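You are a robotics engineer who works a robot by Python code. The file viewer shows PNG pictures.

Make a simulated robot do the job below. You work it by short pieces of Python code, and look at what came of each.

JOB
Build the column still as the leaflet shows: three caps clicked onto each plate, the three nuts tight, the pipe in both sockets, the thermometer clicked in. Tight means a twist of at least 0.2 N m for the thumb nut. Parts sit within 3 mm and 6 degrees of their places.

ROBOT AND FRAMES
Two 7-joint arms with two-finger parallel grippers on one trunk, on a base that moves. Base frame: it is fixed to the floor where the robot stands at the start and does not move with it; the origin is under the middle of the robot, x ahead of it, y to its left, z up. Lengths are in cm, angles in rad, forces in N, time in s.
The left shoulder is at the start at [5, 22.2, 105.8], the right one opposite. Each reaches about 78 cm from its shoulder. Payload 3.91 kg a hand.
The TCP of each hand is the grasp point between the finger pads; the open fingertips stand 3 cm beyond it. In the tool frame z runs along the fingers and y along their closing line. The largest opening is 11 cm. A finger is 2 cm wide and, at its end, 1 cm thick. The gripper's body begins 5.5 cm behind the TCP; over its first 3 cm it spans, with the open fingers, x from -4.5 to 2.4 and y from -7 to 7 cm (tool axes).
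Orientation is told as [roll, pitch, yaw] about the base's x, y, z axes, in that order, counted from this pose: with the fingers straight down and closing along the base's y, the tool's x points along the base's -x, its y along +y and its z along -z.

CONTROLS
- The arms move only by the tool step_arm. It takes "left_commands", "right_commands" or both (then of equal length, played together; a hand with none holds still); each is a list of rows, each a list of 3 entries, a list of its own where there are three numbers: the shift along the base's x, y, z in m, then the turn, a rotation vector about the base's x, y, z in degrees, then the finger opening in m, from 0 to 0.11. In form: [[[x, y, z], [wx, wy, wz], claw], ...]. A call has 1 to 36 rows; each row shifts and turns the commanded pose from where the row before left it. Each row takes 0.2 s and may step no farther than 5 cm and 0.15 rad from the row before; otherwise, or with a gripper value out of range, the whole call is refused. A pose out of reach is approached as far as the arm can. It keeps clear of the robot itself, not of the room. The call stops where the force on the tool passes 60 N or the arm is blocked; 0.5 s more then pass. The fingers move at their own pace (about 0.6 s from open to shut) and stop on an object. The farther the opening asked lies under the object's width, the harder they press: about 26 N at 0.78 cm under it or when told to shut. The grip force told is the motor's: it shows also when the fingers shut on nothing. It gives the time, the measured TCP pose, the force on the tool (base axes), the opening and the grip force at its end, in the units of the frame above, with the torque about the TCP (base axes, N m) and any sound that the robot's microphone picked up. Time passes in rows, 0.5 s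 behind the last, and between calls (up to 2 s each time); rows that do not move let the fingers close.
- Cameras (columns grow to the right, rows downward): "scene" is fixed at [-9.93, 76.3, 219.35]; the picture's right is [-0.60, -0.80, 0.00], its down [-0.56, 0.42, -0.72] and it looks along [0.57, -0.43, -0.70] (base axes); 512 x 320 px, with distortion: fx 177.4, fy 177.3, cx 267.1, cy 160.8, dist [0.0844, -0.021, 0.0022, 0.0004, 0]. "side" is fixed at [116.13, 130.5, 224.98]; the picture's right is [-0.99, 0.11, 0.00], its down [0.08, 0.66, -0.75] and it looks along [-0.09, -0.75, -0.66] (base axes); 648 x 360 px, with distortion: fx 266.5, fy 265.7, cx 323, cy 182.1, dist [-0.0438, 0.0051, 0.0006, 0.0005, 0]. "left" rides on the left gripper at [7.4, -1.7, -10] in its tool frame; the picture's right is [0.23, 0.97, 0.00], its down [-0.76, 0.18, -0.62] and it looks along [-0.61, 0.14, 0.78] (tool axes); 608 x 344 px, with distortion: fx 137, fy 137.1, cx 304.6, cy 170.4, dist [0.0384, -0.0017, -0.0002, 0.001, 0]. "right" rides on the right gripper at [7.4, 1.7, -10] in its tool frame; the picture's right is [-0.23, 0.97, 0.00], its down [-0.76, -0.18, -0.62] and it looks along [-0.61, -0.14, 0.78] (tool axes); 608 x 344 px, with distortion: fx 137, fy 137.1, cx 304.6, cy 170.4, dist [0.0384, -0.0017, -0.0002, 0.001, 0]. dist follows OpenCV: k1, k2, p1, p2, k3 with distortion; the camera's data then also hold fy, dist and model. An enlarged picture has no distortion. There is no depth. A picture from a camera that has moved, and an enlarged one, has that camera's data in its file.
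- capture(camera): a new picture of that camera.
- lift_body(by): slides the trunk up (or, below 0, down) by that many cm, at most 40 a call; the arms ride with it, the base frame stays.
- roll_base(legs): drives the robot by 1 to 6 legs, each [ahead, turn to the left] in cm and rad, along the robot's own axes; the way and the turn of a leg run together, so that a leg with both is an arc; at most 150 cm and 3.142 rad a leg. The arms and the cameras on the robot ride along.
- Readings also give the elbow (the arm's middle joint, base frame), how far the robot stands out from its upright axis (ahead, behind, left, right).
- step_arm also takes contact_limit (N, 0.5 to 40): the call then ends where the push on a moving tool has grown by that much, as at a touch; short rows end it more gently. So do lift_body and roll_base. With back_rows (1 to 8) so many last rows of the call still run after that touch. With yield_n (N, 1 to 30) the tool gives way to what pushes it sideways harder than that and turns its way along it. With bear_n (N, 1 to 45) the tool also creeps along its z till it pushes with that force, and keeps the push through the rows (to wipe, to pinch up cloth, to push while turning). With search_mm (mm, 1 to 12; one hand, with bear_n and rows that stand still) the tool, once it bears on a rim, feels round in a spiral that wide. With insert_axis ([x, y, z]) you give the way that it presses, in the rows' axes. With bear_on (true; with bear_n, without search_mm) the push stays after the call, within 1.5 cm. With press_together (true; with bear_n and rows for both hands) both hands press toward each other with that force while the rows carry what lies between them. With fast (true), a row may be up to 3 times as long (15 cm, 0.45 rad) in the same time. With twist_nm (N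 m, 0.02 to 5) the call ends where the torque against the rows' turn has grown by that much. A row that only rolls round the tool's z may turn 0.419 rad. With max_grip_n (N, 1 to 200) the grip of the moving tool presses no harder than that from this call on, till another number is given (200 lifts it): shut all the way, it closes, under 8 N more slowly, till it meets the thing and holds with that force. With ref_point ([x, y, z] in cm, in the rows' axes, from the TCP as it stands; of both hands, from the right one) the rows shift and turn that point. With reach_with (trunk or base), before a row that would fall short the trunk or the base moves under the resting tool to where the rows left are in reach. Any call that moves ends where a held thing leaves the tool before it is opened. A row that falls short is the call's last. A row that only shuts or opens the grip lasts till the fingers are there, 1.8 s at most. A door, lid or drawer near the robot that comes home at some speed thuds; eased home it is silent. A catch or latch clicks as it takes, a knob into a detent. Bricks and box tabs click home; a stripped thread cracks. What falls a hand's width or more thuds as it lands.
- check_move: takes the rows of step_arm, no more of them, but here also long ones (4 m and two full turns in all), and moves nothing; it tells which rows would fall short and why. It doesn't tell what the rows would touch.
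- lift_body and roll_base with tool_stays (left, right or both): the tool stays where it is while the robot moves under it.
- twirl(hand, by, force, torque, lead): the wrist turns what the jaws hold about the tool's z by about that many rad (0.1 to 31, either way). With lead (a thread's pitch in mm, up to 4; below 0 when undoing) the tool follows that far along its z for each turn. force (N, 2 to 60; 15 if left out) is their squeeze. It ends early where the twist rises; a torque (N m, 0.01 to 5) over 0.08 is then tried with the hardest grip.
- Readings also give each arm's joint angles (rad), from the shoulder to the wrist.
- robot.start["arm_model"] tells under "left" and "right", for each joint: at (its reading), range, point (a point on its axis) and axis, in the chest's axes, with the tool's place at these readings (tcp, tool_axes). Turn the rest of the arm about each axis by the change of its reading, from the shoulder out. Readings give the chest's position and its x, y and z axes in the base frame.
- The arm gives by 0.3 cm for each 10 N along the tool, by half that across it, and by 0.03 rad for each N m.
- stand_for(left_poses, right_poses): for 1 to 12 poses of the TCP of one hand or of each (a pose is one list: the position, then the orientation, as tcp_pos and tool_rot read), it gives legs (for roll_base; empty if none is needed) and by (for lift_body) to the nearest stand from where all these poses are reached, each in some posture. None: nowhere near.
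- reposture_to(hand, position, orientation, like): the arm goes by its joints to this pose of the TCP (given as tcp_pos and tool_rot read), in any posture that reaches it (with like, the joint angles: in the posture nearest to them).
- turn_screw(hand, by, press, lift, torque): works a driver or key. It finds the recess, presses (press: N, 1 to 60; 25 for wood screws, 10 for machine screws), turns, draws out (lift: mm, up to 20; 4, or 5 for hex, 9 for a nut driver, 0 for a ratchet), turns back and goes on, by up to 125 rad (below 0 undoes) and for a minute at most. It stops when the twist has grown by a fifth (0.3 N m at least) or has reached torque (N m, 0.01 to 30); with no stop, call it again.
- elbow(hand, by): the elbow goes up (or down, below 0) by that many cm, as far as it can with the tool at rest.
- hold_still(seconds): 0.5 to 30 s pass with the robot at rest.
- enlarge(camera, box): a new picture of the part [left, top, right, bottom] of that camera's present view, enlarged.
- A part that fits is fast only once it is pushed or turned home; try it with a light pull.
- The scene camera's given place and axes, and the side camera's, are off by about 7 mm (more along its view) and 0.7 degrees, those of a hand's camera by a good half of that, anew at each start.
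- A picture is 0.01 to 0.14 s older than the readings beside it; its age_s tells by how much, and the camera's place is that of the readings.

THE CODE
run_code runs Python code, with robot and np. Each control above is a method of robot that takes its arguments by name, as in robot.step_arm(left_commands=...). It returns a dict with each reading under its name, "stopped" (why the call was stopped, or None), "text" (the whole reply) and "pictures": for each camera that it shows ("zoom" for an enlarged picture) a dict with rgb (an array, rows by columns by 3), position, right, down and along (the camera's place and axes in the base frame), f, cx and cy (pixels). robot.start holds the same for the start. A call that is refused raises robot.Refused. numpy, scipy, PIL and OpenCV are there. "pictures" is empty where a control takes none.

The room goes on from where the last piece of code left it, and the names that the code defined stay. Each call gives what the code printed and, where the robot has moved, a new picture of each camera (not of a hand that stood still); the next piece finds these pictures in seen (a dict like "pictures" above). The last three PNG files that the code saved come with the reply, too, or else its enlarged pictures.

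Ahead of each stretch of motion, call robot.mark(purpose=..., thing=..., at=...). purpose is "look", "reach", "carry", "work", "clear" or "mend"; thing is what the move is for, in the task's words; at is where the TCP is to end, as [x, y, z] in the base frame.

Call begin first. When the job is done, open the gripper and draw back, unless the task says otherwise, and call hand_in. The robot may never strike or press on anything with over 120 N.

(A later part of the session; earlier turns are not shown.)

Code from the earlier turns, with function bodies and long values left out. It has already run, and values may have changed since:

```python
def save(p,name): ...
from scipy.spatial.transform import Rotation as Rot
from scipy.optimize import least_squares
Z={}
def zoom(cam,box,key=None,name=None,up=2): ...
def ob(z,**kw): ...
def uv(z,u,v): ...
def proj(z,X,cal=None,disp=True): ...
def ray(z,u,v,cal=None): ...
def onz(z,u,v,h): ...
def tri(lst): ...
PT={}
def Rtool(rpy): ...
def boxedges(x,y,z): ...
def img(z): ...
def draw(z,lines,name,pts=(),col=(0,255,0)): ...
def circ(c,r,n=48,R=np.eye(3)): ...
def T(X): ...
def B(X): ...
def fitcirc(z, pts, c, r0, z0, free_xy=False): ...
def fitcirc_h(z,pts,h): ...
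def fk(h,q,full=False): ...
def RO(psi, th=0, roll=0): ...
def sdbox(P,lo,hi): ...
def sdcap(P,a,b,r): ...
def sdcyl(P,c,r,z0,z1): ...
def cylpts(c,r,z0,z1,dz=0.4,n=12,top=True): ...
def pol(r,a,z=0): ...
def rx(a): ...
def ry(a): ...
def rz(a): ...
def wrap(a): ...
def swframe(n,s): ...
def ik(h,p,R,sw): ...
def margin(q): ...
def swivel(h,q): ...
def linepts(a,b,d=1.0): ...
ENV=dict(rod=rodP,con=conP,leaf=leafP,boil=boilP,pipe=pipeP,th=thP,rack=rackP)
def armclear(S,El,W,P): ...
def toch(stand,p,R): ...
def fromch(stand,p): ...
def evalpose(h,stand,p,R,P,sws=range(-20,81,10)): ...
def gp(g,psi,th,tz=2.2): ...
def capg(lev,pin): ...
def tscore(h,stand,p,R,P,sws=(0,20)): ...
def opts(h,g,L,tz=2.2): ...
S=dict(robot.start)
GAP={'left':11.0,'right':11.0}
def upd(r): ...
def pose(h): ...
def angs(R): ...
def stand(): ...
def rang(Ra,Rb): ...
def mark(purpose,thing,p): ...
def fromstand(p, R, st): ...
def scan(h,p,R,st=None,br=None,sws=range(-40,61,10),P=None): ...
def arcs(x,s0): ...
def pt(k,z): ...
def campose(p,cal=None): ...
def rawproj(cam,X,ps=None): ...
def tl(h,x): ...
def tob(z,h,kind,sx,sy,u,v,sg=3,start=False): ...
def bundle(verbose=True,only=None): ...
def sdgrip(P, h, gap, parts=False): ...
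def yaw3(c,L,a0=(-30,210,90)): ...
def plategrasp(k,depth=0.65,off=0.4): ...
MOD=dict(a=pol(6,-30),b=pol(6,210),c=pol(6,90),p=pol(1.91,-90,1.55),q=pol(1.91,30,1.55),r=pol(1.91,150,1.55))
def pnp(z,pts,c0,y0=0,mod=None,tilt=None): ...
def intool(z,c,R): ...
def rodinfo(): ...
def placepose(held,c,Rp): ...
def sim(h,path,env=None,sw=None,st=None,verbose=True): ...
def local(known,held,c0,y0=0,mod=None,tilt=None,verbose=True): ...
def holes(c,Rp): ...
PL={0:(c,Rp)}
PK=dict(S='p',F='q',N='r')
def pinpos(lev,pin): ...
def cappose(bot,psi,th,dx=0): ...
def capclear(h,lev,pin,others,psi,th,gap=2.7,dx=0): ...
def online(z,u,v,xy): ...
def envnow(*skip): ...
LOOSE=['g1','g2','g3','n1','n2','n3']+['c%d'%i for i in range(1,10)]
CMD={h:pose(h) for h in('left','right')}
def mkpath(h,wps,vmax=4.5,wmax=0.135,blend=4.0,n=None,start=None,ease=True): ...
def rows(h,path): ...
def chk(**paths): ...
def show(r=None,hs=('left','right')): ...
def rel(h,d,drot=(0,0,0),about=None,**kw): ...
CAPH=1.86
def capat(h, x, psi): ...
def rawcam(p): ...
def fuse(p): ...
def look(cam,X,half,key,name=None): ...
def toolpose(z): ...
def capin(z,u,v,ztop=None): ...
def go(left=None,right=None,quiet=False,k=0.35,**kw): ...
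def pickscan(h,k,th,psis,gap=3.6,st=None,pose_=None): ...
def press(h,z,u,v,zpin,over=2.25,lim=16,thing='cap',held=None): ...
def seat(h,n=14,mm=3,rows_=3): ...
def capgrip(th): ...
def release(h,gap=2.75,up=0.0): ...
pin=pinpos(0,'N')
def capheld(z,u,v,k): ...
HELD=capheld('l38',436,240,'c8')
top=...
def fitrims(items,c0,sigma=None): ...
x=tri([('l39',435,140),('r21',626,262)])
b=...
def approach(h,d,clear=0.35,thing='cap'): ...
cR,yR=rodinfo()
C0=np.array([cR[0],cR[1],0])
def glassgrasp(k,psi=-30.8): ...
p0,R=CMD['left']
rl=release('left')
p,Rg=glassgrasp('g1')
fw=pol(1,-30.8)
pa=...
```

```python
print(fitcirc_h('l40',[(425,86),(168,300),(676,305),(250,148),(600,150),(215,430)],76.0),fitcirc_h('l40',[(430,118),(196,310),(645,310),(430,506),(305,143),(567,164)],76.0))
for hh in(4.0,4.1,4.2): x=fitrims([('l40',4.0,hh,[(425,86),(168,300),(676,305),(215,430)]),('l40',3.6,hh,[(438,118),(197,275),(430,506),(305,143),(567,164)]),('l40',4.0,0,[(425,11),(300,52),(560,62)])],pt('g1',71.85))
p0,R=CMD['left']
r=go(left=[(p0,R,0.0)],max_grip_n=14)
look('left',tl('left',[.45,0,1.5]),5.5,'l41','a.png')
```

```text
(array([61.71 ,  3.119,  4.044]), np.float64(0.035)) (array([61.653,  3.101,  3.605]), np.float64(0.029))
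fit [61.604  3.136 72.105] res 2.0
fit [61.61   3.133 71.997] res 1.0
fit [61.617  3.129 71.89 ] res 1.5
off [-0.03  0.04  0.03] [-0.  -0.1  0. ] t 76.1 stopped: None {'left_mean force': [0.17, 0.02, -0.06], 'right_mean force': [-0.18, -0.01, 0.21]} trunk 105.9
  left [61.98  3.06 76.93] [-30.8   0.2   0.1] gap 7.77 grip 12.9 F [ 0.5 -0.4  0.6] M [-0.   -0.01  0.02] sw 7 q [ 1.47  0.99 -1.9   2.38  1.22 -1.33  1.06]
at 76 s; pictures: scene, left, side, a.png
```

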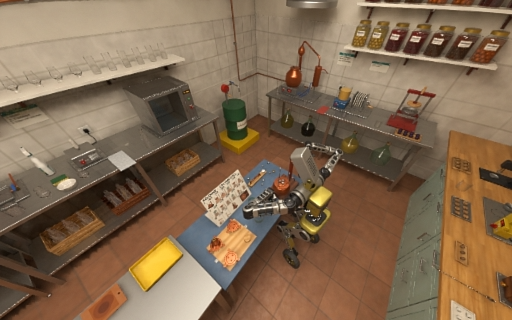

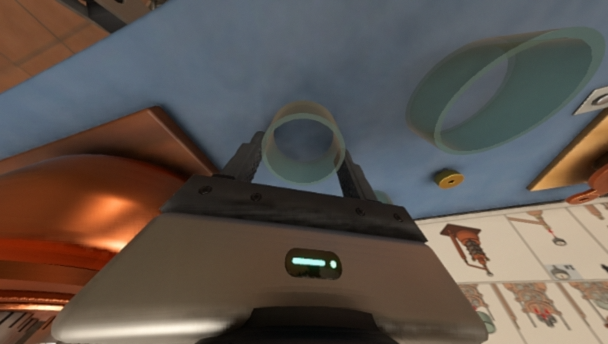

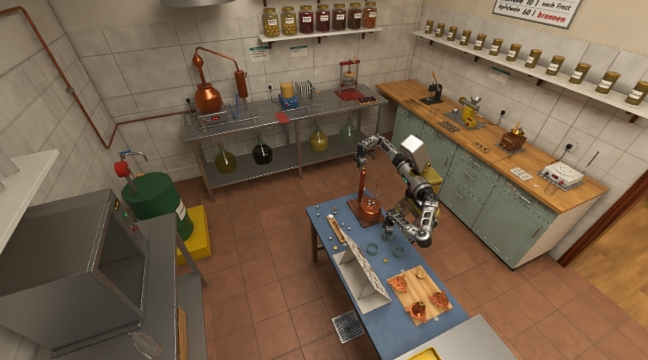

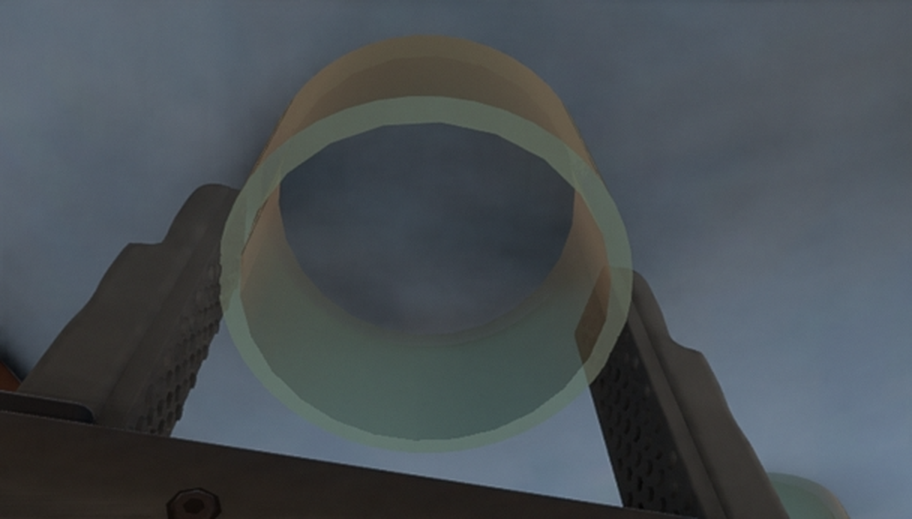

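```python
GH=4.2
def glassfit(z,outer,inner,bottom,c0): return fitrims([(z,4.0,GH,outer),(z,3.6,GH,inner),(z,4.0,0,bottom)],c0)
x=glassfit('l41',[(425,96),(221,262),(632,270),(425,452),(290,135),(560,138)],[(440,123),(243,262),(425,439),(330,142),(546,162)],[(425,35),(320,76),(530,72)],pt('g1',71.88))
t,R=toolpose('l41');HELD=((x-t)@R,R.T);print(HELD[0]);LOOSE.remove('g1')
def holdat(x,psi): return capat('left',x,psi)
tg=PL[0][0]
p,R=holdat(tg+[0,0,1.5],-30.8)
p0,_=CMD['left']
def heldclear(pa,P,rad,z0,z1):
    return min(sdcyl((P-(q+Q@HELD[0]))@(Q@HELD[1]),(0,0),rad,z0,z1).min() for q,Q,g in pa)
pa=mkpath('left',[(p0+2.5*fw+[0,0,8],None),(np.r_[p[:2]+[1.5,16],107.5],R),(np.r_[p[:2],107.5],R),(np.r_[p[:2],99],R,None,3),(p,R,None,2)],blend=2.5)
sim('left',pa,envnow());print(heldclear(pa,ENV['rod'],4,0,GH))
if chk(left=pa):
    mark('carry','glass ring',p-[0,0,1.5]);r=go(left=pa)
    look('left',tl('left',[.45,0,2.5]),5.8,'l42','a.png');look('right',tg+[0,0,1.5],5,'r24','b.png')
    t,Rt=toolpose('l42');b=t+Rt@HELD[0];print(b,tg)
    L=[circ(b,4.0),circ(b+[0,0,GH],4.0),circ(tg,4.6),circ(tg,3.45)]
    draw('l42',L,'a.png',[pinpos(0,k)+[0,0,.64] for k in PK]);draw('r24',L,'b.png')
```

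```text
fit [61.703  3.205 71.79 ] res 3.7
[0.316 0.016 5.126]
left rows 20 unreachable 0; joint margin 0.14 [ 1.51  0.98 -1.88  2.38  1.28 -1.35  1.05] sw 7; arm clear 5.9 rod ; hand clear 0.7 rod
1.6776903205958291
every row is in reach
off [ 0.31 -0.04 -0.07] [ 0. -0.  0.] t 80.4 stopped: None  trunk 106.2
  left [ 64.26 -19.5   91.25] [-30.8   0.2   0.1] gap 7.77 grip 12.6 F [-0.5  0.1 -1.2] M [ 0.03 -0.02  0.  ] sw 15 q [ 1.84  0.17 -1.69  1.84  1.81 -1.43  1.25]
[ 63.944 -19.361  86.184] [ 63.704 -19.298  84.697]
at 80 s; pictures: scene, left, side, a.png, b.png
```

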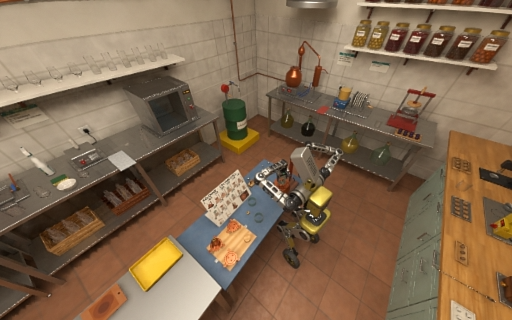

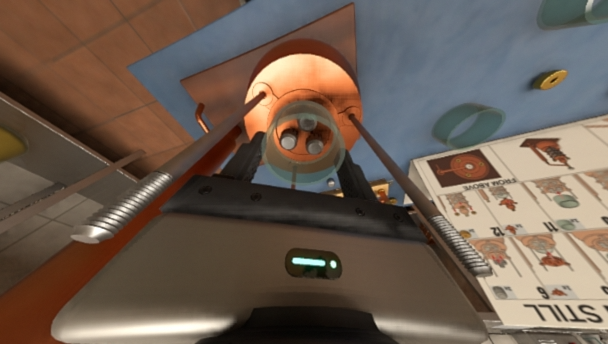

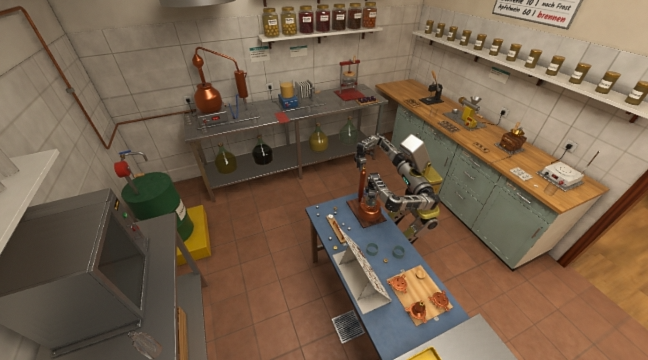

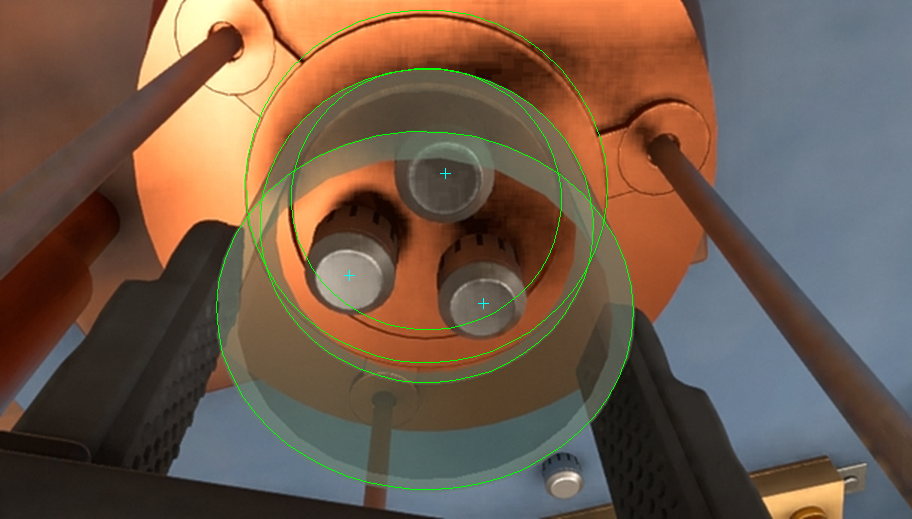

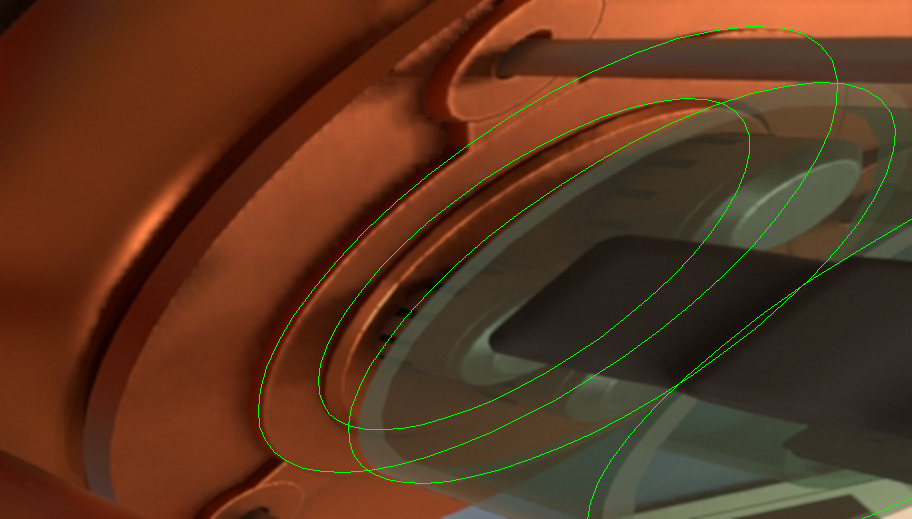

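```python
c,Rp=local({},{'l42':dict(b=(225,42),c=(664,149),P=(346,277),Q=(481,305),Rr=(445,178))},tg,mod={**MOD,'P':MOD['p']+[0,0,.64],'Q':MOD['q']+[0,0,.64],'Rr':MOD['r']+[0,0,.64]},tilt=0.05)
t,Rt=toolpose('l42');b=t+Rt@HELD[0];d=c-b;print(d)
p0,R=CMD['left'];p1=p0+d
pa=[(p0+d*[.7,.7,.15],R,0),(p0+d*[1,1,.4],R,0)]+[(p1+[0,0,s],R,0) for s in(.6,.4,.2,.05,-.1,-.25)]
r=go(left=pa,contact_limit=5)
look('right',tg+[0,0,1.5],5,'r25','b.png');print(pose('left')[0]+pose('left')[1]@HELD[0])
```

```text
part [ 63.766 -19.351  84.707] rot [ 0.  -0.  -1.1] res 1.4 pose noise [array([-0., -0., -0.])]
[-0.178  0.011 -1.476]
off [0.09 0.02 0.26] [-0.1 -0.1  0. ] t 82.6 stopped: stopped in row 8 (left hand): the force on the tool changed by as much as was asked; the commanded pose now lies on the row's line, as far along as the tool got {'stopped in row 8 (left hand)': "the force on the tool changed by as much as was asked; the commanded pose now lies on the row's line, as far along as the tool got"} trunk 106.1
  left [ 63.97 -19.45  89.83] [-30.8   0.3   0.1] gap 7.77 grip 12.7 F [0.6 0.2 0.6] M [-0.01 -0.08 -0.02] sw 14 q [ 1.82  0.17 -1.71  1.85  1.77 -1.41  1.26]
[ 63.736 -19.288  84.702]
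at 83 s; pictures: scene, left, side, b.png
```

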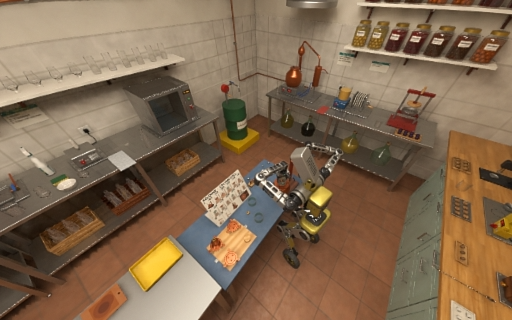

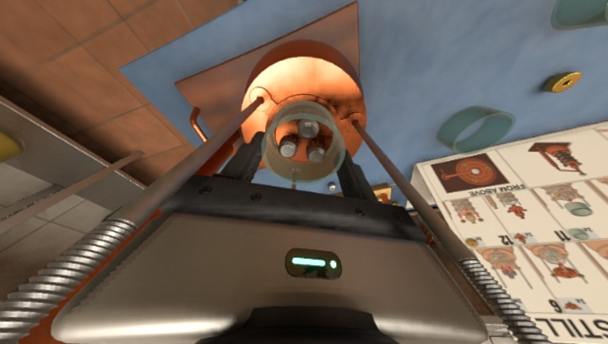

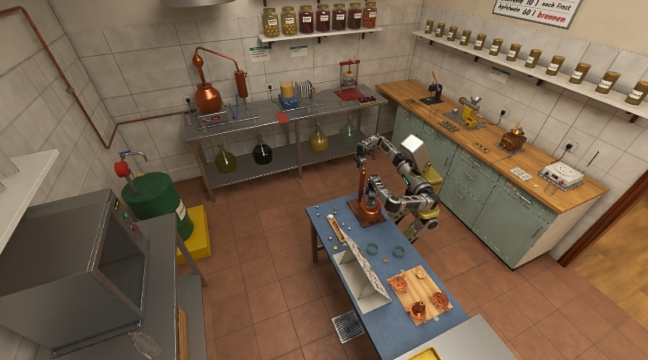

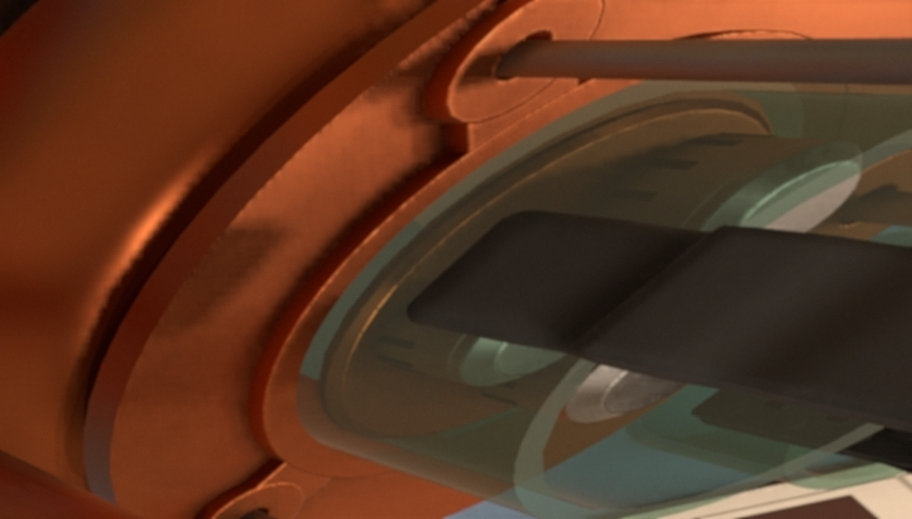

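```python
def outofcage(h,gap0,gap1,ztop=105,zslow=97):
    p0,R=CMD[h];rl=release(h,gap0)
    return rl,[(np.r_[p0[:2],p0[2]+3],R,gap0,1.6),(np.r_[p0[:2],max(zslow,p0[2]+4)],R,gap0,2.2),(np.r_[p0[:2],max(ztop,p0[2]+6)],R,gap1)]
p0,R=CMD['left'];mark('clear','glass ring',p0+[0,0,15])
rl,w=outofcage('left',8.8,9.2)
p,Rg=plategrasp('P1',1.0,0.42);print(p,angs(Rg))
pa=rl+mkpath('left',w+[(np.r_[p0[:2]+[3,15],105],Rg,10),(p+[-1,-4,13],Rg,10.5),(p+[0,0,5],Rg),(p,Rg,10.5,2)],blend=3,start=rl[-1])
sim('left',pa,{k:v for k,v in envnow().items() if k!='board'})
if chk(left=pa):
    mark('reach','second plate',p);r=go(left=pa,max_grip_n=200)
    look('left',PT['P1'],6.5,'l43');Z['l43']['up']=2;img('l43').save('a.png');print({k:proj('l43',PT['P1'+k]).round().tolist() for k in 'abcpqr'})
    look('right',tg+[0,0,2],5.5,'r26');draw('r26',[circ(tg+[0,0,.12],4.0),circ(tg+[0,0,GH+.12],4.0)],'b.png')
```

```text
[75.186 37.364 76.45 ] [-29.71  -0.     0.  ]
left rows 27 unreachable 0; joint margin 0.34 [ 2.06  0.24 -1.5   1.73  2.06 -1.67  1.15] sw 14; arm clear 5.0 rod ; hand clear 0.7 rod
every row is in reach
off [-0.09  0.03  0.04] [-0.   0.1  0.1] t 88.6 stopped: None  trunk 106.2
  left [75.1  37.39 76.49] [-29.6  -0.1  -0.1] gap 10.51 grip 0.1 F [ 0.3 -0.1 -0.1] M [0.02 0.01 0.04] sw 14 q [ 1.38  1.5  -1.72  1.47  1.59 -1.23 -0.39]
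{'a': [517.0, 605.0], 'b': [287.0, 161.0], 'c': [900.0, 299.0], 'p': [469.0, 463.0], 'q': [647.0, 493.0], 'r': [598.0, 337.0]}
at 89 s; pictures: scene, left, side, a.png, b.png
```

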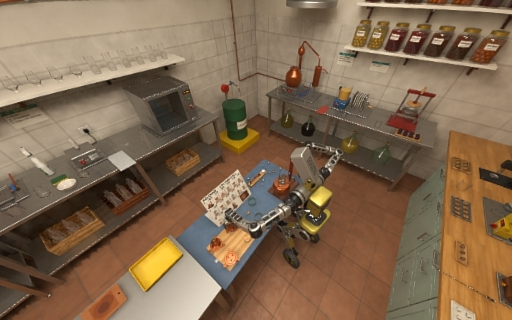

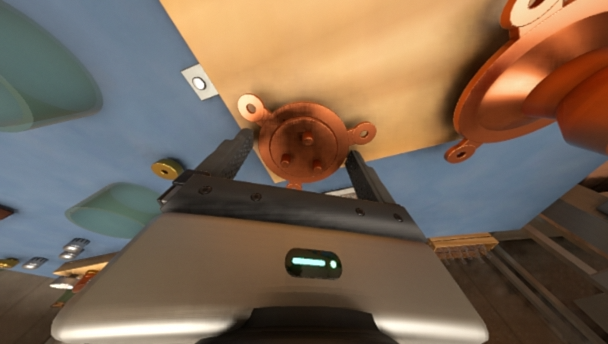

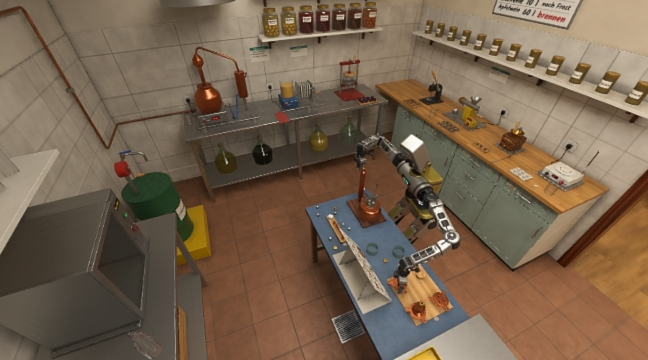

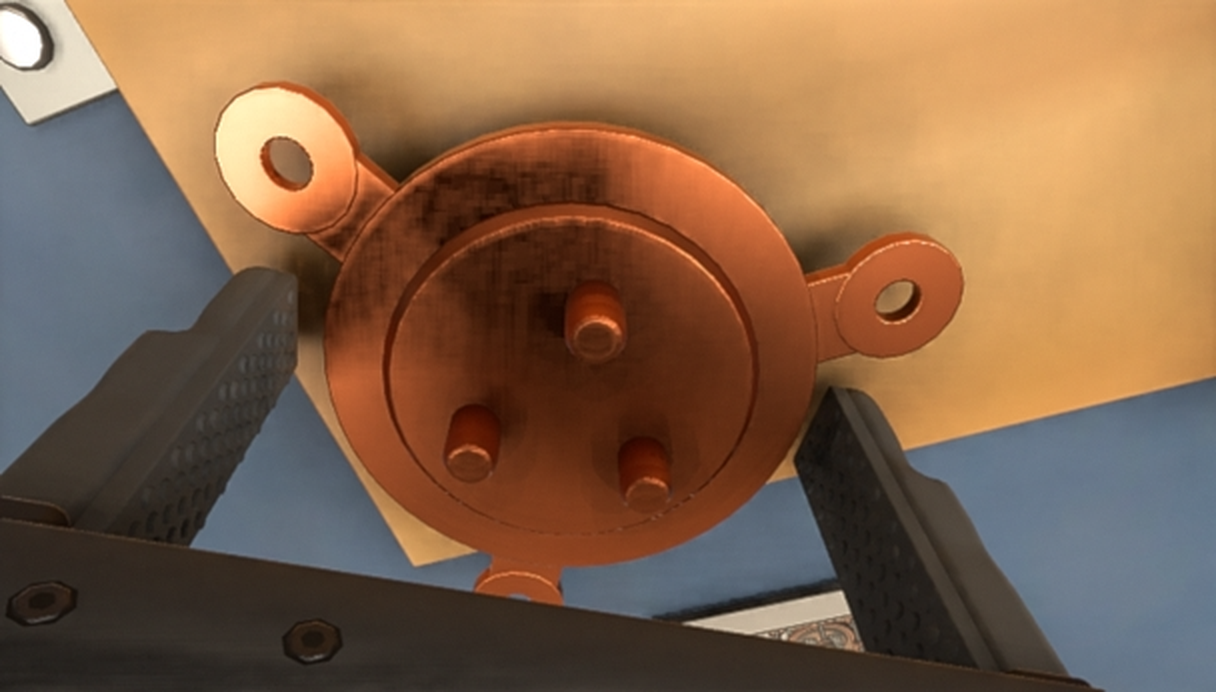

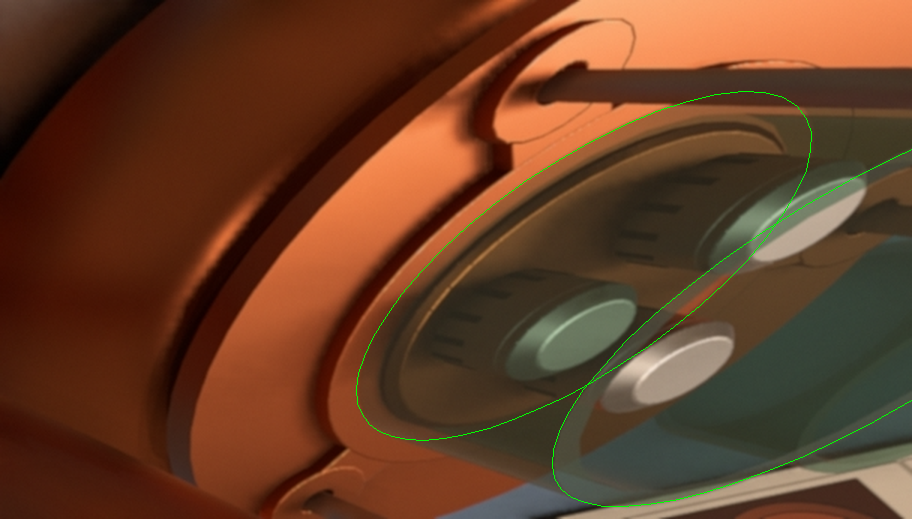

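```python
c,Rp=local({},{'l43':dict(b=(287,163),c=(898,301),p=(469,462),q=(648,494),r=(598,339))},PT['P1'],tilt=0.1)
t,R=toolpose('l43');HELD=((c-t)@R,R.T@Rp);print(HELD[0])
p0,R=CMD['left'];p1=p0+R[:,1]*HELD[0][1]+R[:,0]*(HELD[0][0]-0.42)
r=go(left=[(p1,R,10.1),(p1,R,0.0)])
HELD=(np.array([0.42,0.03,HELD[0][2]]),HELD[1])
ENV['board']=np.vstack([cylpts(PT[k],4.6,74,74.5,1,16) for k in('P3','H')]+[cylpts(PT[k+x],1.1,74,74.5,1,6) for k in('P3','H') for x in 'abc'])
def platehover(tag,wp):
    p,R=placepose(HELD,C0+[0,0,102.0],rz(np.radians(yR)));p0,_=CMD['left']
    pa=mkpath('left',[(p0+[0,0,7],None,None,2.5)]+wp+[(p+[2,15,2.2],R),(p+[0,0,1.8],R),(p,R,None,1.2)],vmax=4,blend=3.5)
    sim('left',pa,envnow());print('plate clear',heldclear(pa,np.vstack([ENV['rod'],ENV['con']]),7.1,-.8,0))
    if chk(left=pa):
        mark('carry',tag,p-[0,0,10]);r=go(left=pa)
        n=str(int(S['time_s']))
        look('left',tl('left',[0.4,0,2.9]),6.8,'L'+n);Z['L'+n]['up']=2;img('L'+n).save('a.png')
        look('side',C0+[0,0,100.5],7,'D'+n,'b.png');look('scene',C0+[0,0,100.5],7,'S'+n,'c.png');print(n)
platehover('second plate',[(np.array([70,22,98.]),None)])
```

```text
part [74.846 37.565 74.396] rot [-0.    0.01  0.3 ] res 0.7 pose noise [array([-0.,  0.,  0.])]
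[0.268 0.054 2.029]
off [-0.08  0.07 -0.05] [-0.1  0.1  0.1] t 89.7 stopped: None  trunk 106.2
  left [75.23 37.42 76.41] [-29.6  -0.1  -0.2] gap 9.1 grip 25.7 F [-0.6  1.2 -0.4] M [0.02 0.01 0.02] sw 14 q [ 1.38  1.49 -1.72  1.46  1.59 -1.23 -0.4 ]
left rows 23 unreachable 0; joint margin 0.26 [ 2.01  1.5  -2.31  1.49  1.63 -1.27 -0.4 ] sw 14; arm clear 15.1 leaf ; hand clear 2.9 rod
plate clear 1.1000000000000054
every row is in reach
off [-0.08 -0.1   0.1 ] [ 0.  -0.   0.2] t 94.6 stopped: None  trunk 106.2
  left [ 63.96 -19.61 104.13] [-30.5  -0.1   0. ] gap 9.1 grip 26.0 F [-0.4  0.5 -3.3] M [ 0.   -0.02  0.01] sw 14 q [ 2.03  0.16 -1.49  1.68  2.04 -1.66  1.17]
94
at 95 s; pictures: scene, left, side, a.png, b.png, c.png
```

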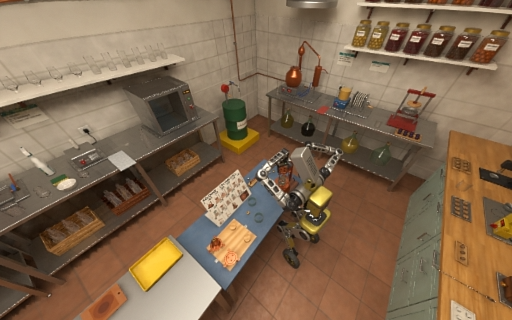

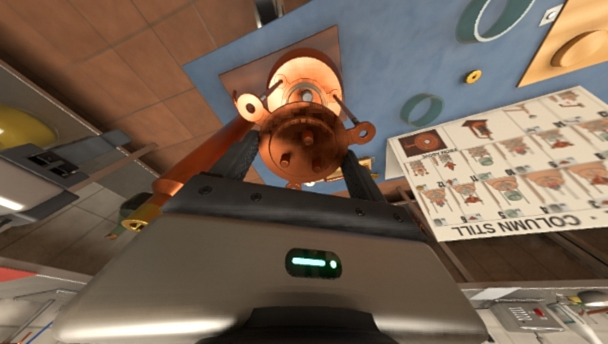

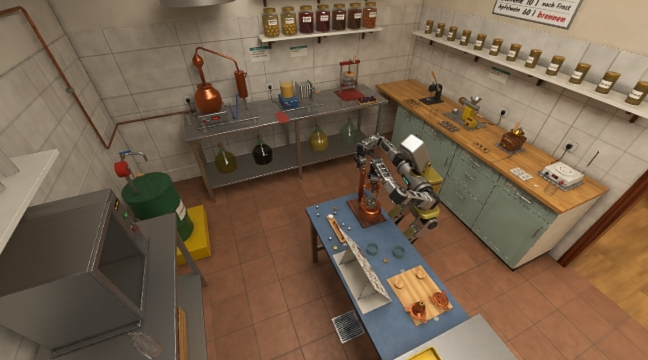

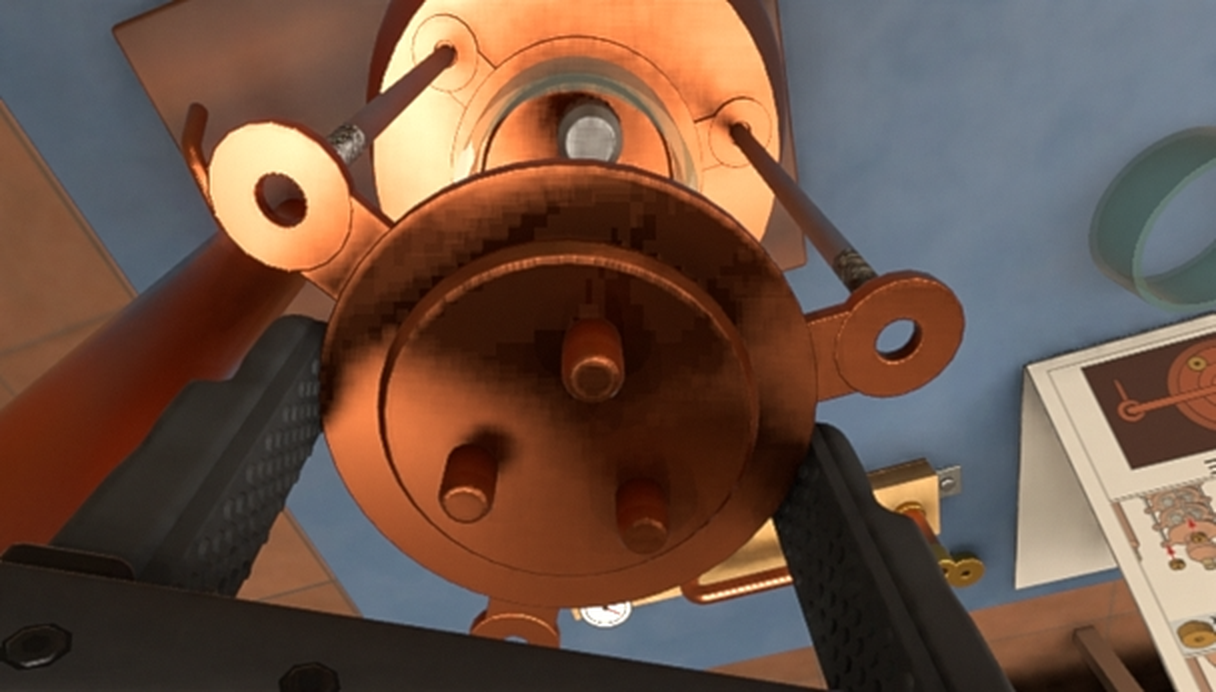

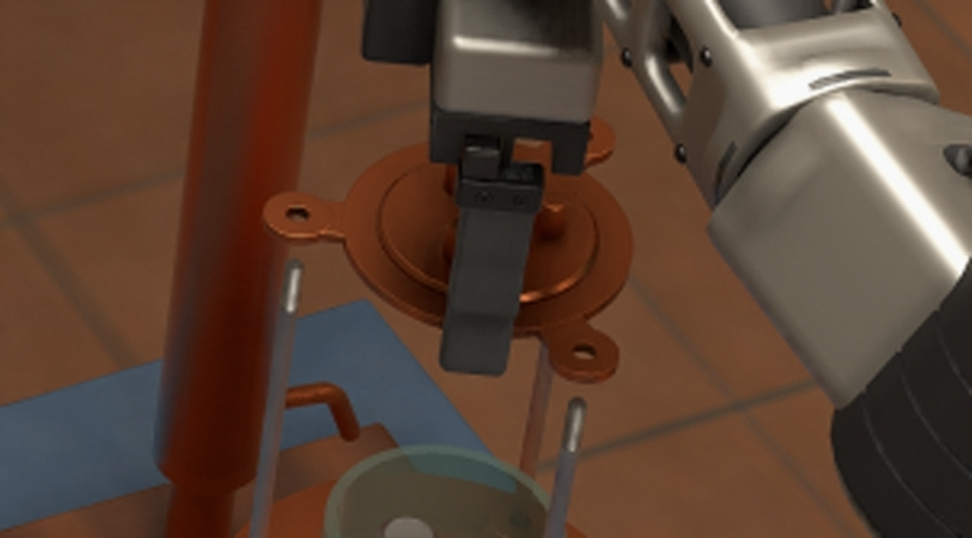

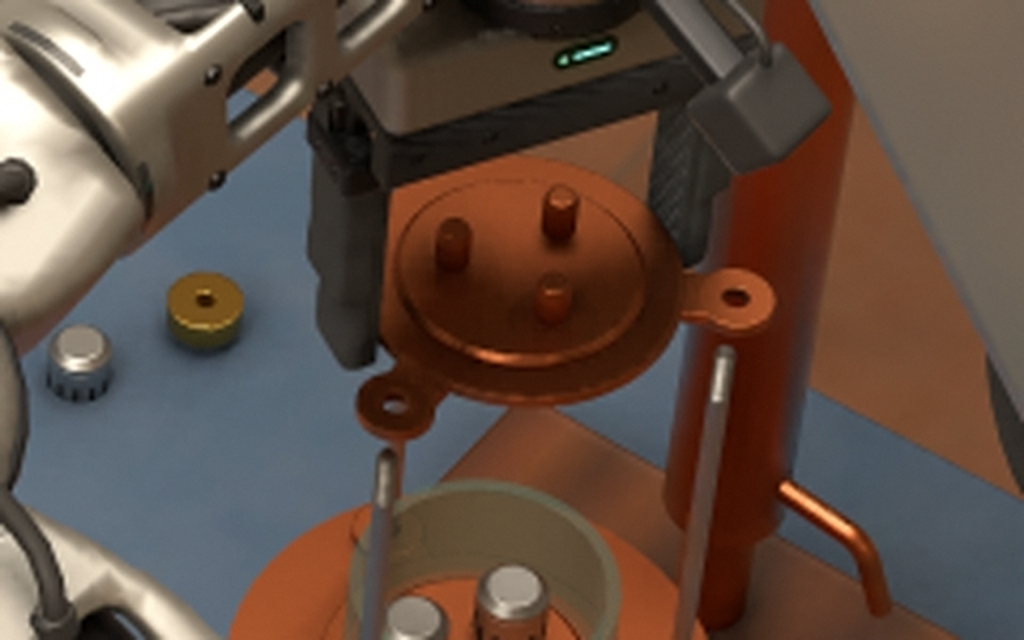

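```python
PT['rCl']=pt('rC',84.72);PT['rBl']=pt('rB',84.72)
c,Rp=local({'L94':dict(rCl=(446,54),rBl=(740,131),scr3=(948,482),n3=(964,571))},
 {'L94':dict(b=(281,199),c=(899,340),p=(464,500),q=(645,537),r=(593,379)),'D94':dict(a=(297,214),c=(584,352)),'S94':dict(b=(736,297),c=(395,404),p=(562,196),q=(454,228),r=(553,284))},C0+[0,0,102])
holes(c,Rp)
print([ (z,k,proj(z,PT[k]).round()) for z,k in(('D94','rA'),('D94','rB'),('S94','rB'),('S94','rC'))])
def thread(c,Rp,z):
    t,Rt=toolpose(z);global HELD;HELD=((c-t)@Rt,Rt.T@Rp)
    Q=Rot.from_rotvec(Rot.from_matrix(rz(np.radians(yR))@Rp.T).as_rotvec()*[.5,.5,1]).as_matrix()
    p0,R=CMD['left'];R1=Q@R;p1=p0+(C0+[0,0,100.5]-c)-(R1-R)@HELD[0];d=p1-p0;print('shift',d.round(2),'held',HELD[0])
    pa=[(p0+d*[.7,.7,.15],R1,0),(p0+d*[1,1,.4],R1,0),(p1+[0,0,.45],R1,0)]+[(p1-[0,0,s],R1,0) for s in(-.15,.1,.35,.6,1.0,1.5,2.0)]
    return go(left=pa,contact_limit=5)
if np.linalg.norm((c-C0)[:2])<0.5: r=thread(c,Rp,'L94')
```

```text
part [ 63.676 -19.462 102.079] rot [ 0.08  0.2  -0.65] res 2.1 pose noise [array([-0.03, -0.01, -0.02])]
hole - tip [array([ 0.  , -0.21,  1.93]), array([ 0.  , -0.16,  2.01]), array([-0.05, -0.19,  1.99])]
[('D94', 'rA', array([294., 263.])), ('D94', 'rB', array([576., 402.])), ('S94', 'rB', array([386., 454.])), ('S94', 'rC', array([725., 349.]))]
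shift [ 0.01  0.19 -1.58] held [ 0.281 -0.004  2.031]
off [-0.15 -0.06  0.19] [ 0.2  0.2 -0.1] t 97.0 stopped: None  trunk 106.2
  left [ 63.87 -19.43 100.68] [-30.8  -0.2   0.1] gap 9.1 grip 26.2 F [-0.5 -0.3 -1. ] M [ 0.02 -0.06 -0.06] sw 14 q [ 1.97  0.18 -1.53  1.74  1.98 -1.61  1.2 ]
at 97 s; pictures: scene, left, side
```

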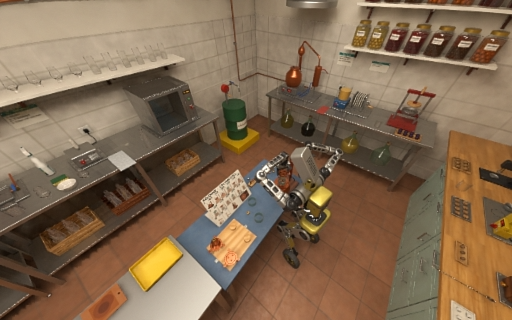

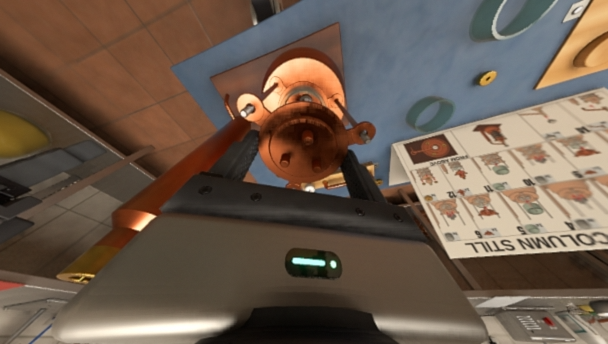

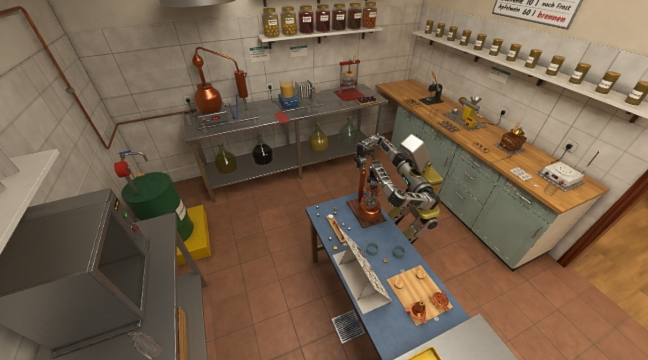

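```python
p0,R=CMD['left']
pa=mkpath('left',[(np.r_[p0[:2],91.9],None,None,1.0),(np.r_[p0[:2],90.8],None,None,.22)],ease=False)
r=go(left=pa,contact_limit=8)
t,Rt=pose('left');print(t+Rt@HELD[0])
look('right',C0+[0,0,88.5],6,'r27','b.png')
```

```text
off [-0.   -0.03  9.66] [ 0.3 -0.2 -0. ] t 98.0 stopped: stopped in row 1 (left hand): the force on the tool changed by as much as was asked; the commanded pose now lies on the row's line, as far along as the tool got {'stopped in row 1 (left hand)': "the force on the tool changed by as much as was asked; the commanded pose now lies on the row's line, as far along as the tool got"} trunk 106.2
  left [ 63.97 -19.42 100.46] [-30.7  -0.    0.4] gap 9.1 grip 26.0 F [-0.5 -0.5 -3.4] M [-0.03  0.01  0.04] sw 14 q [ 1.97  0.18 -1.53  1.75  1.98 -1.61  1.2 ]
[ 63.732 -19.269  98.429]
at 98 s; pictures: scene, side, b.png
```

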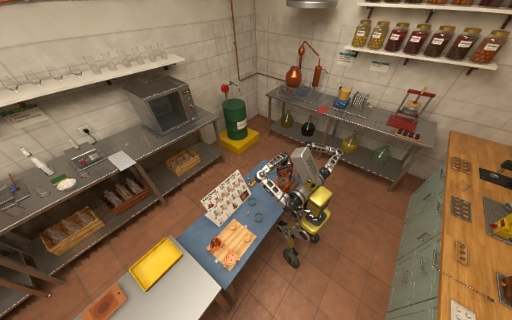

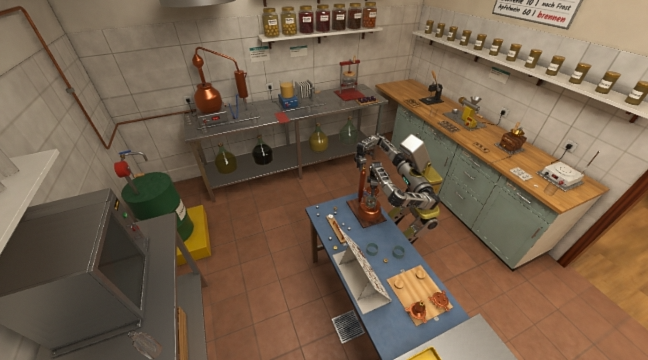

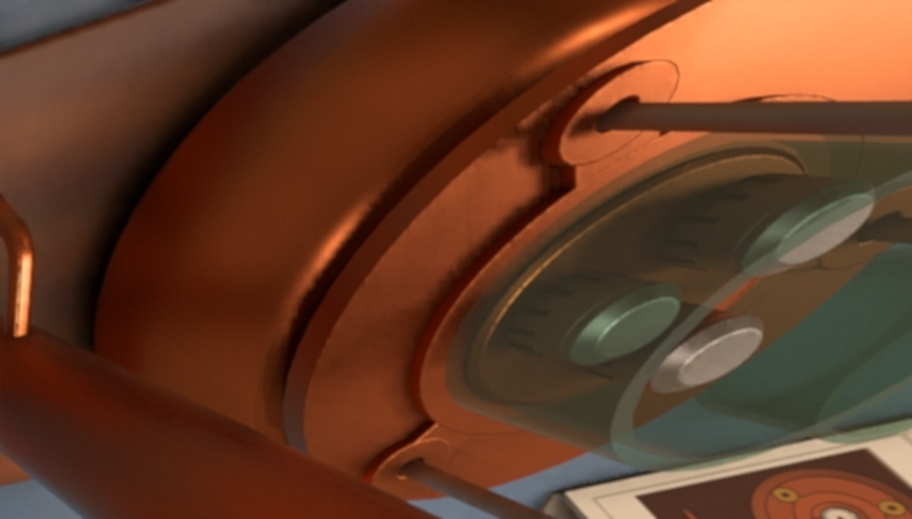

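```python
look('left',tl('left',[0.4,0,2.4]),6.8,'l44');Z['l44']['up']=2;img('l44').save('a.png')
look('side',C0+[0,0,99],7,'d14','b.png')
t,Rt=toolpose('l44');print({k:proj('l44',t+Rt@(HELD[0]+HELD[1]@MOD[k])).round().tolist() for k in MOD},{k:proj('l44',PT[k]).round().tolist() for k in('rB','rC')})
```

```text
{'a': [516.0, 615.0], 'b': [293.0, 189.0], 'c': [883.0, 324.0], 'p': [468.0, 480.0], 'q': [641.0, 511.0], 'r': [592.0, 360.0]} {'rB': [913.0, 365.0], 'rC': [253.0, 220.0]}
at 98 s; pictures: a.png, b.png
```

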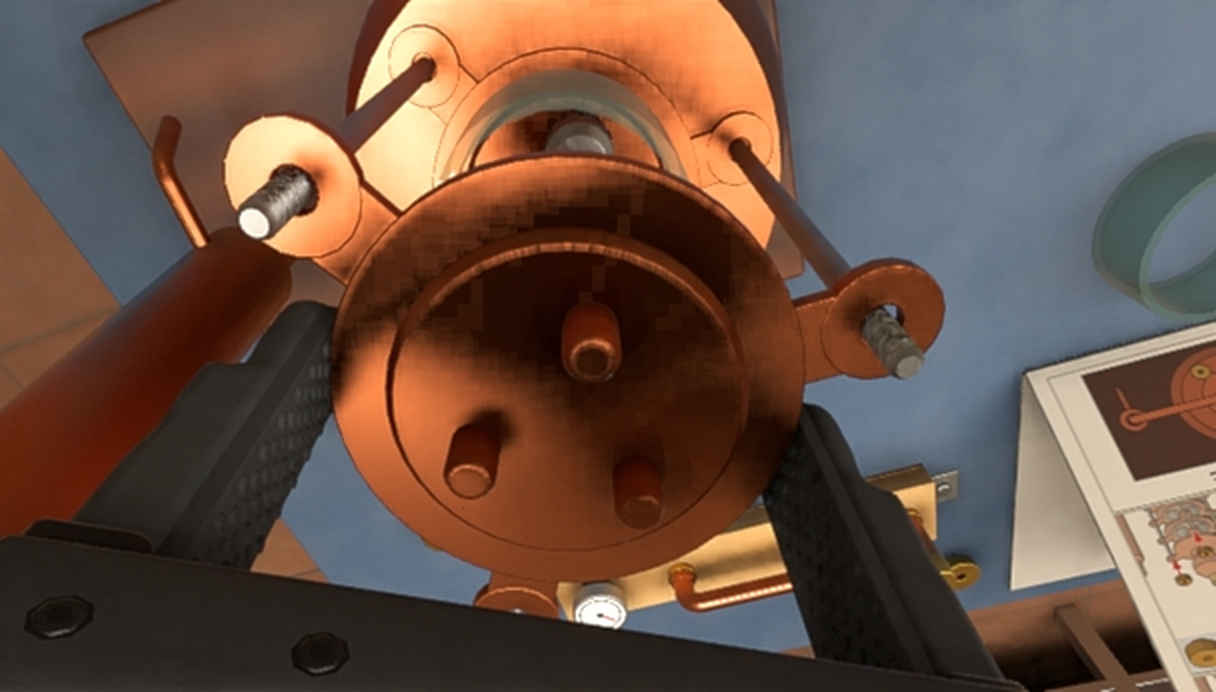

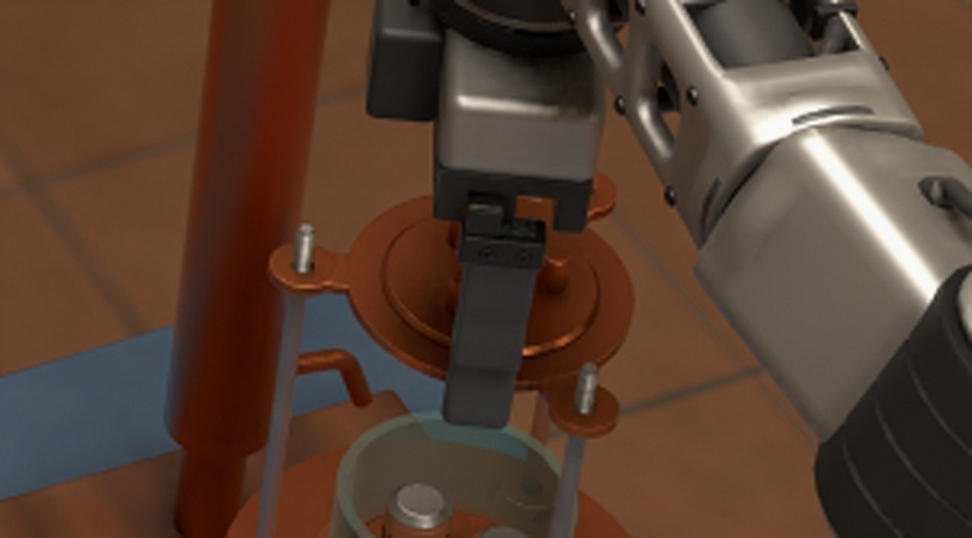

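```python
c,Rp=local({'l44':dict(rC=(254,224),rB=(908,366),rCl=(425,68),rBl=(740,148),scr3=(944,487),n3=(962,574),th=(600,615))},
 {'l44':dict(b=(294,190),c=(882,326),p=(468,482),q=(640,513),r=(592,361)),'d14':dict(a=(303,267),c=(586,407))},C0+[0,0,98.5])
holes(c,Rp)
```

```text
part [ 63.678 -19.196  98.544] rot [ 0.25 -0.19 -0.93] res 2.0 pose noise [array([-0.05,  0.04,  0.05])]
hole - tip [array([-0.01,  0.03, -1.58]), array([-0.01,  0.13, -1.57]), array([-0.02,  0.08, -1.52])]
at 98 s; pictures: none, as the robot has not moved
```

```python
p0,R=CMD['left'];p1=p0+[0.01,-.09,0]
pa=[(p1+[0,0,-.05],R,0),(p1+[0,0,-.4],R,0)];pa+=mkpath('left',[(np.r_[p1[:2],91.9],None,None,1.0),(np.r_[p1[:2],90.8],None,None,.22)],ease=False,start=pa[-1])
r=go(left=pa,contact_limit=9)
t,Rt=pose('left');print(t+Rt@HELD[0])
look('right',C0+[0,0,88.5],6,'r27','b.png')
```

```text
off [-0.05  0.05  0.5 ] [-0.2  0.5  0. ] t 103.2 stopped: stopped in row 16 (left hand): the force on the tool changed by as much as was asked; the commanded pose now lies on the row's line, as far along as the tool got {'stopped in row 16 (left hand)': "the force on the tool changed by as much as was asked; the commanded pose now lies on the row's line, as far along as the tool got"} trunk 106.1
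  left [ 63.94 -19.45  91.3 ] [-30.7  -0.3   0. ] gap 9.1 grip 25.8 F [-0.3  0.7 -2.7] M [-0.03 -0.06  0.02] sw 14 q [ 1.83  0.17 -1.68  1.84  1.8  -1.45  1.25]
[ 63.686 -19.309  89.27 ]
at 103 s; pictures: scene, left, side, b.png
```

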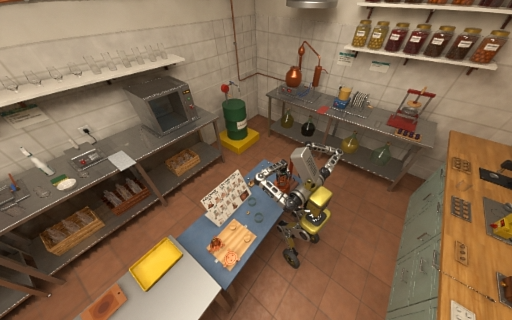

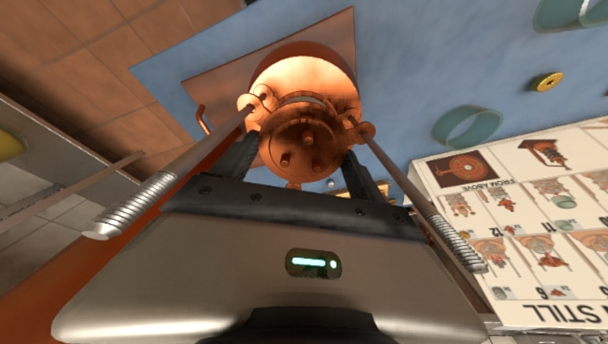

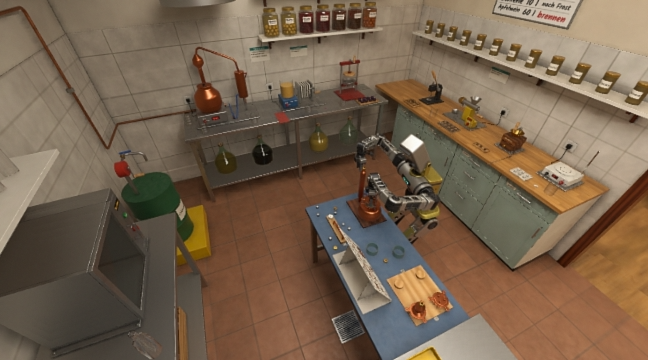

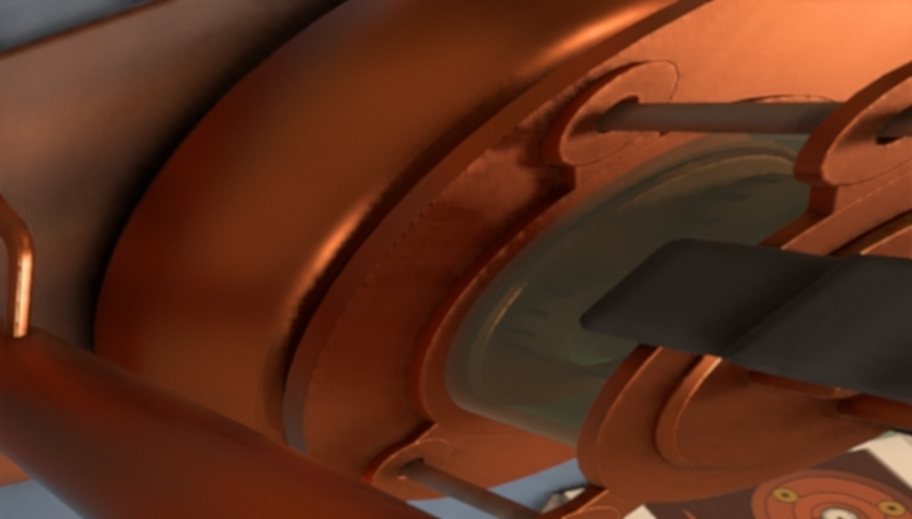

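```python
DZ=4.59
PL[1]=(PL[0][0]+[0,0,DZ],PL[0][1])
ENV['col']=cylpts(C0,4.6,85,89.3,1,20)
ENV['pipe']=np.vstack([cylpts((92.1,-4.9),.9,74,80.3,1,6),linepts((92.1,-4.9,78.6),(92.1,-20,77.6)),cylpts((92.1,-20),.8,74,77.3,1,6)])
ENV['rack']=np.vstack([linepts((u,-3,74),(u,-29.5,74),.5) for u in(90.3,93.9)])
print(PT['c4'],PT['c5'],PT['c6'])
pickscan('left','c4',5,(-30,0,30));pickscan('left','c5',-38,(60,80,100,120));pickscan('left','c6',38,(-50,-30,-10,10))
p0,R=CMD['left'];mark('clear','second plate',p0+[0,0,14])
rl,w=outofcage('left',9.9,6)
p,Rg=cappose(pt('c4',71.83),0,5)
pa=rl+mkpath('left',w+[(np.r_[p0[:2]+[11,2],105],RO(-20,2),3.7),(p+[-1,0,16],Rg,3.6),(p+[0,0,5],Rg),(p,Rg,3.6,2)],blend=3,start=rl[-1])
sim('left',pa,{k:v for k,v in envnow('c4').items() if k!='col'});ok=chk(left=pa)
```

```text
[ 85.668 -18.272  73.692] [ 83.447 -12.994  73.694] [ 99.557 -10.059  73.693]
c4 -30 hand 2.2 rack d=54 -10:0.48(j2)/10 5:0.48(j2)/10 20:0.45(j2)/10 35:0.35(j3)/9
c4 0 hand 1.5 c5 d=54 -10:0.46(j2)/9 5:0.45(j2)/9 20:0.42(j2)/9 35:0.35(j3)/8
c4 30 hand 1.8 c5 d=55 -10:0.41(j2)/8 5:0.41(j2)/9 20:0.38(j2)/8 35:0.32(j2)/8
c5 60 hand 0.5 pipe d=54 -10:0.69(j6)/1 5:0.65(j5)/1 20:0.38(j5)/1 35:0.10(j5)/1
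c5 80 hand 1.1 pipe d=50 -10:0.94(j2)/3 5:0.78(j5)/3 20:0.48(j5)/3 35:0.13(j5)/3
c5 100 hand 3.2 c4 d=46 -10:0.41(j7)/7 5:0.43(j7)/7 20:0.53(j7)/7 35:0.25(j3)/7
c5 120 hand 3.4 c4 d=42 -10:-0.00(j7)/11 5:0.13(j7)/11 20:0.28(j7)/11 35:0.23(j3)/11
c6 -50 hand -1.2 leaf d=55 -10:0.77(j2)/-1 5:0.77(j2)/-1 20:0.61(j3)/-1 35:0.34(j3)/-1
c6 -30 hand -0.2 pipe d=53 -10:0.78(j2)/4 5:0.78(j2)/4 20:0.59(j3)/4 35:0.32(j3)/4
c6 -10 hand -0.8 pipe d=53 -10:0.70(j2)/7 5:0.70(j2)/7 20:0.58(j3)/7 35:0.32(j3)/7
c6 10 hand -0.1 pipe d=55 -10:0.55(j2)/8 5:0.55(j2)/8 20:0.52(j2)/8 35:0.33(j3)/8
left rows 21 unreachable 0; joint margin 0.31 [ 2.03  0.2  -1.57  1.47  1.99 -1.7   1.05] sw 14; arm clear 6.3 rod ; hand clear 0.7 rod
every row is in reach
at 103 s; pictures: scene, side
```

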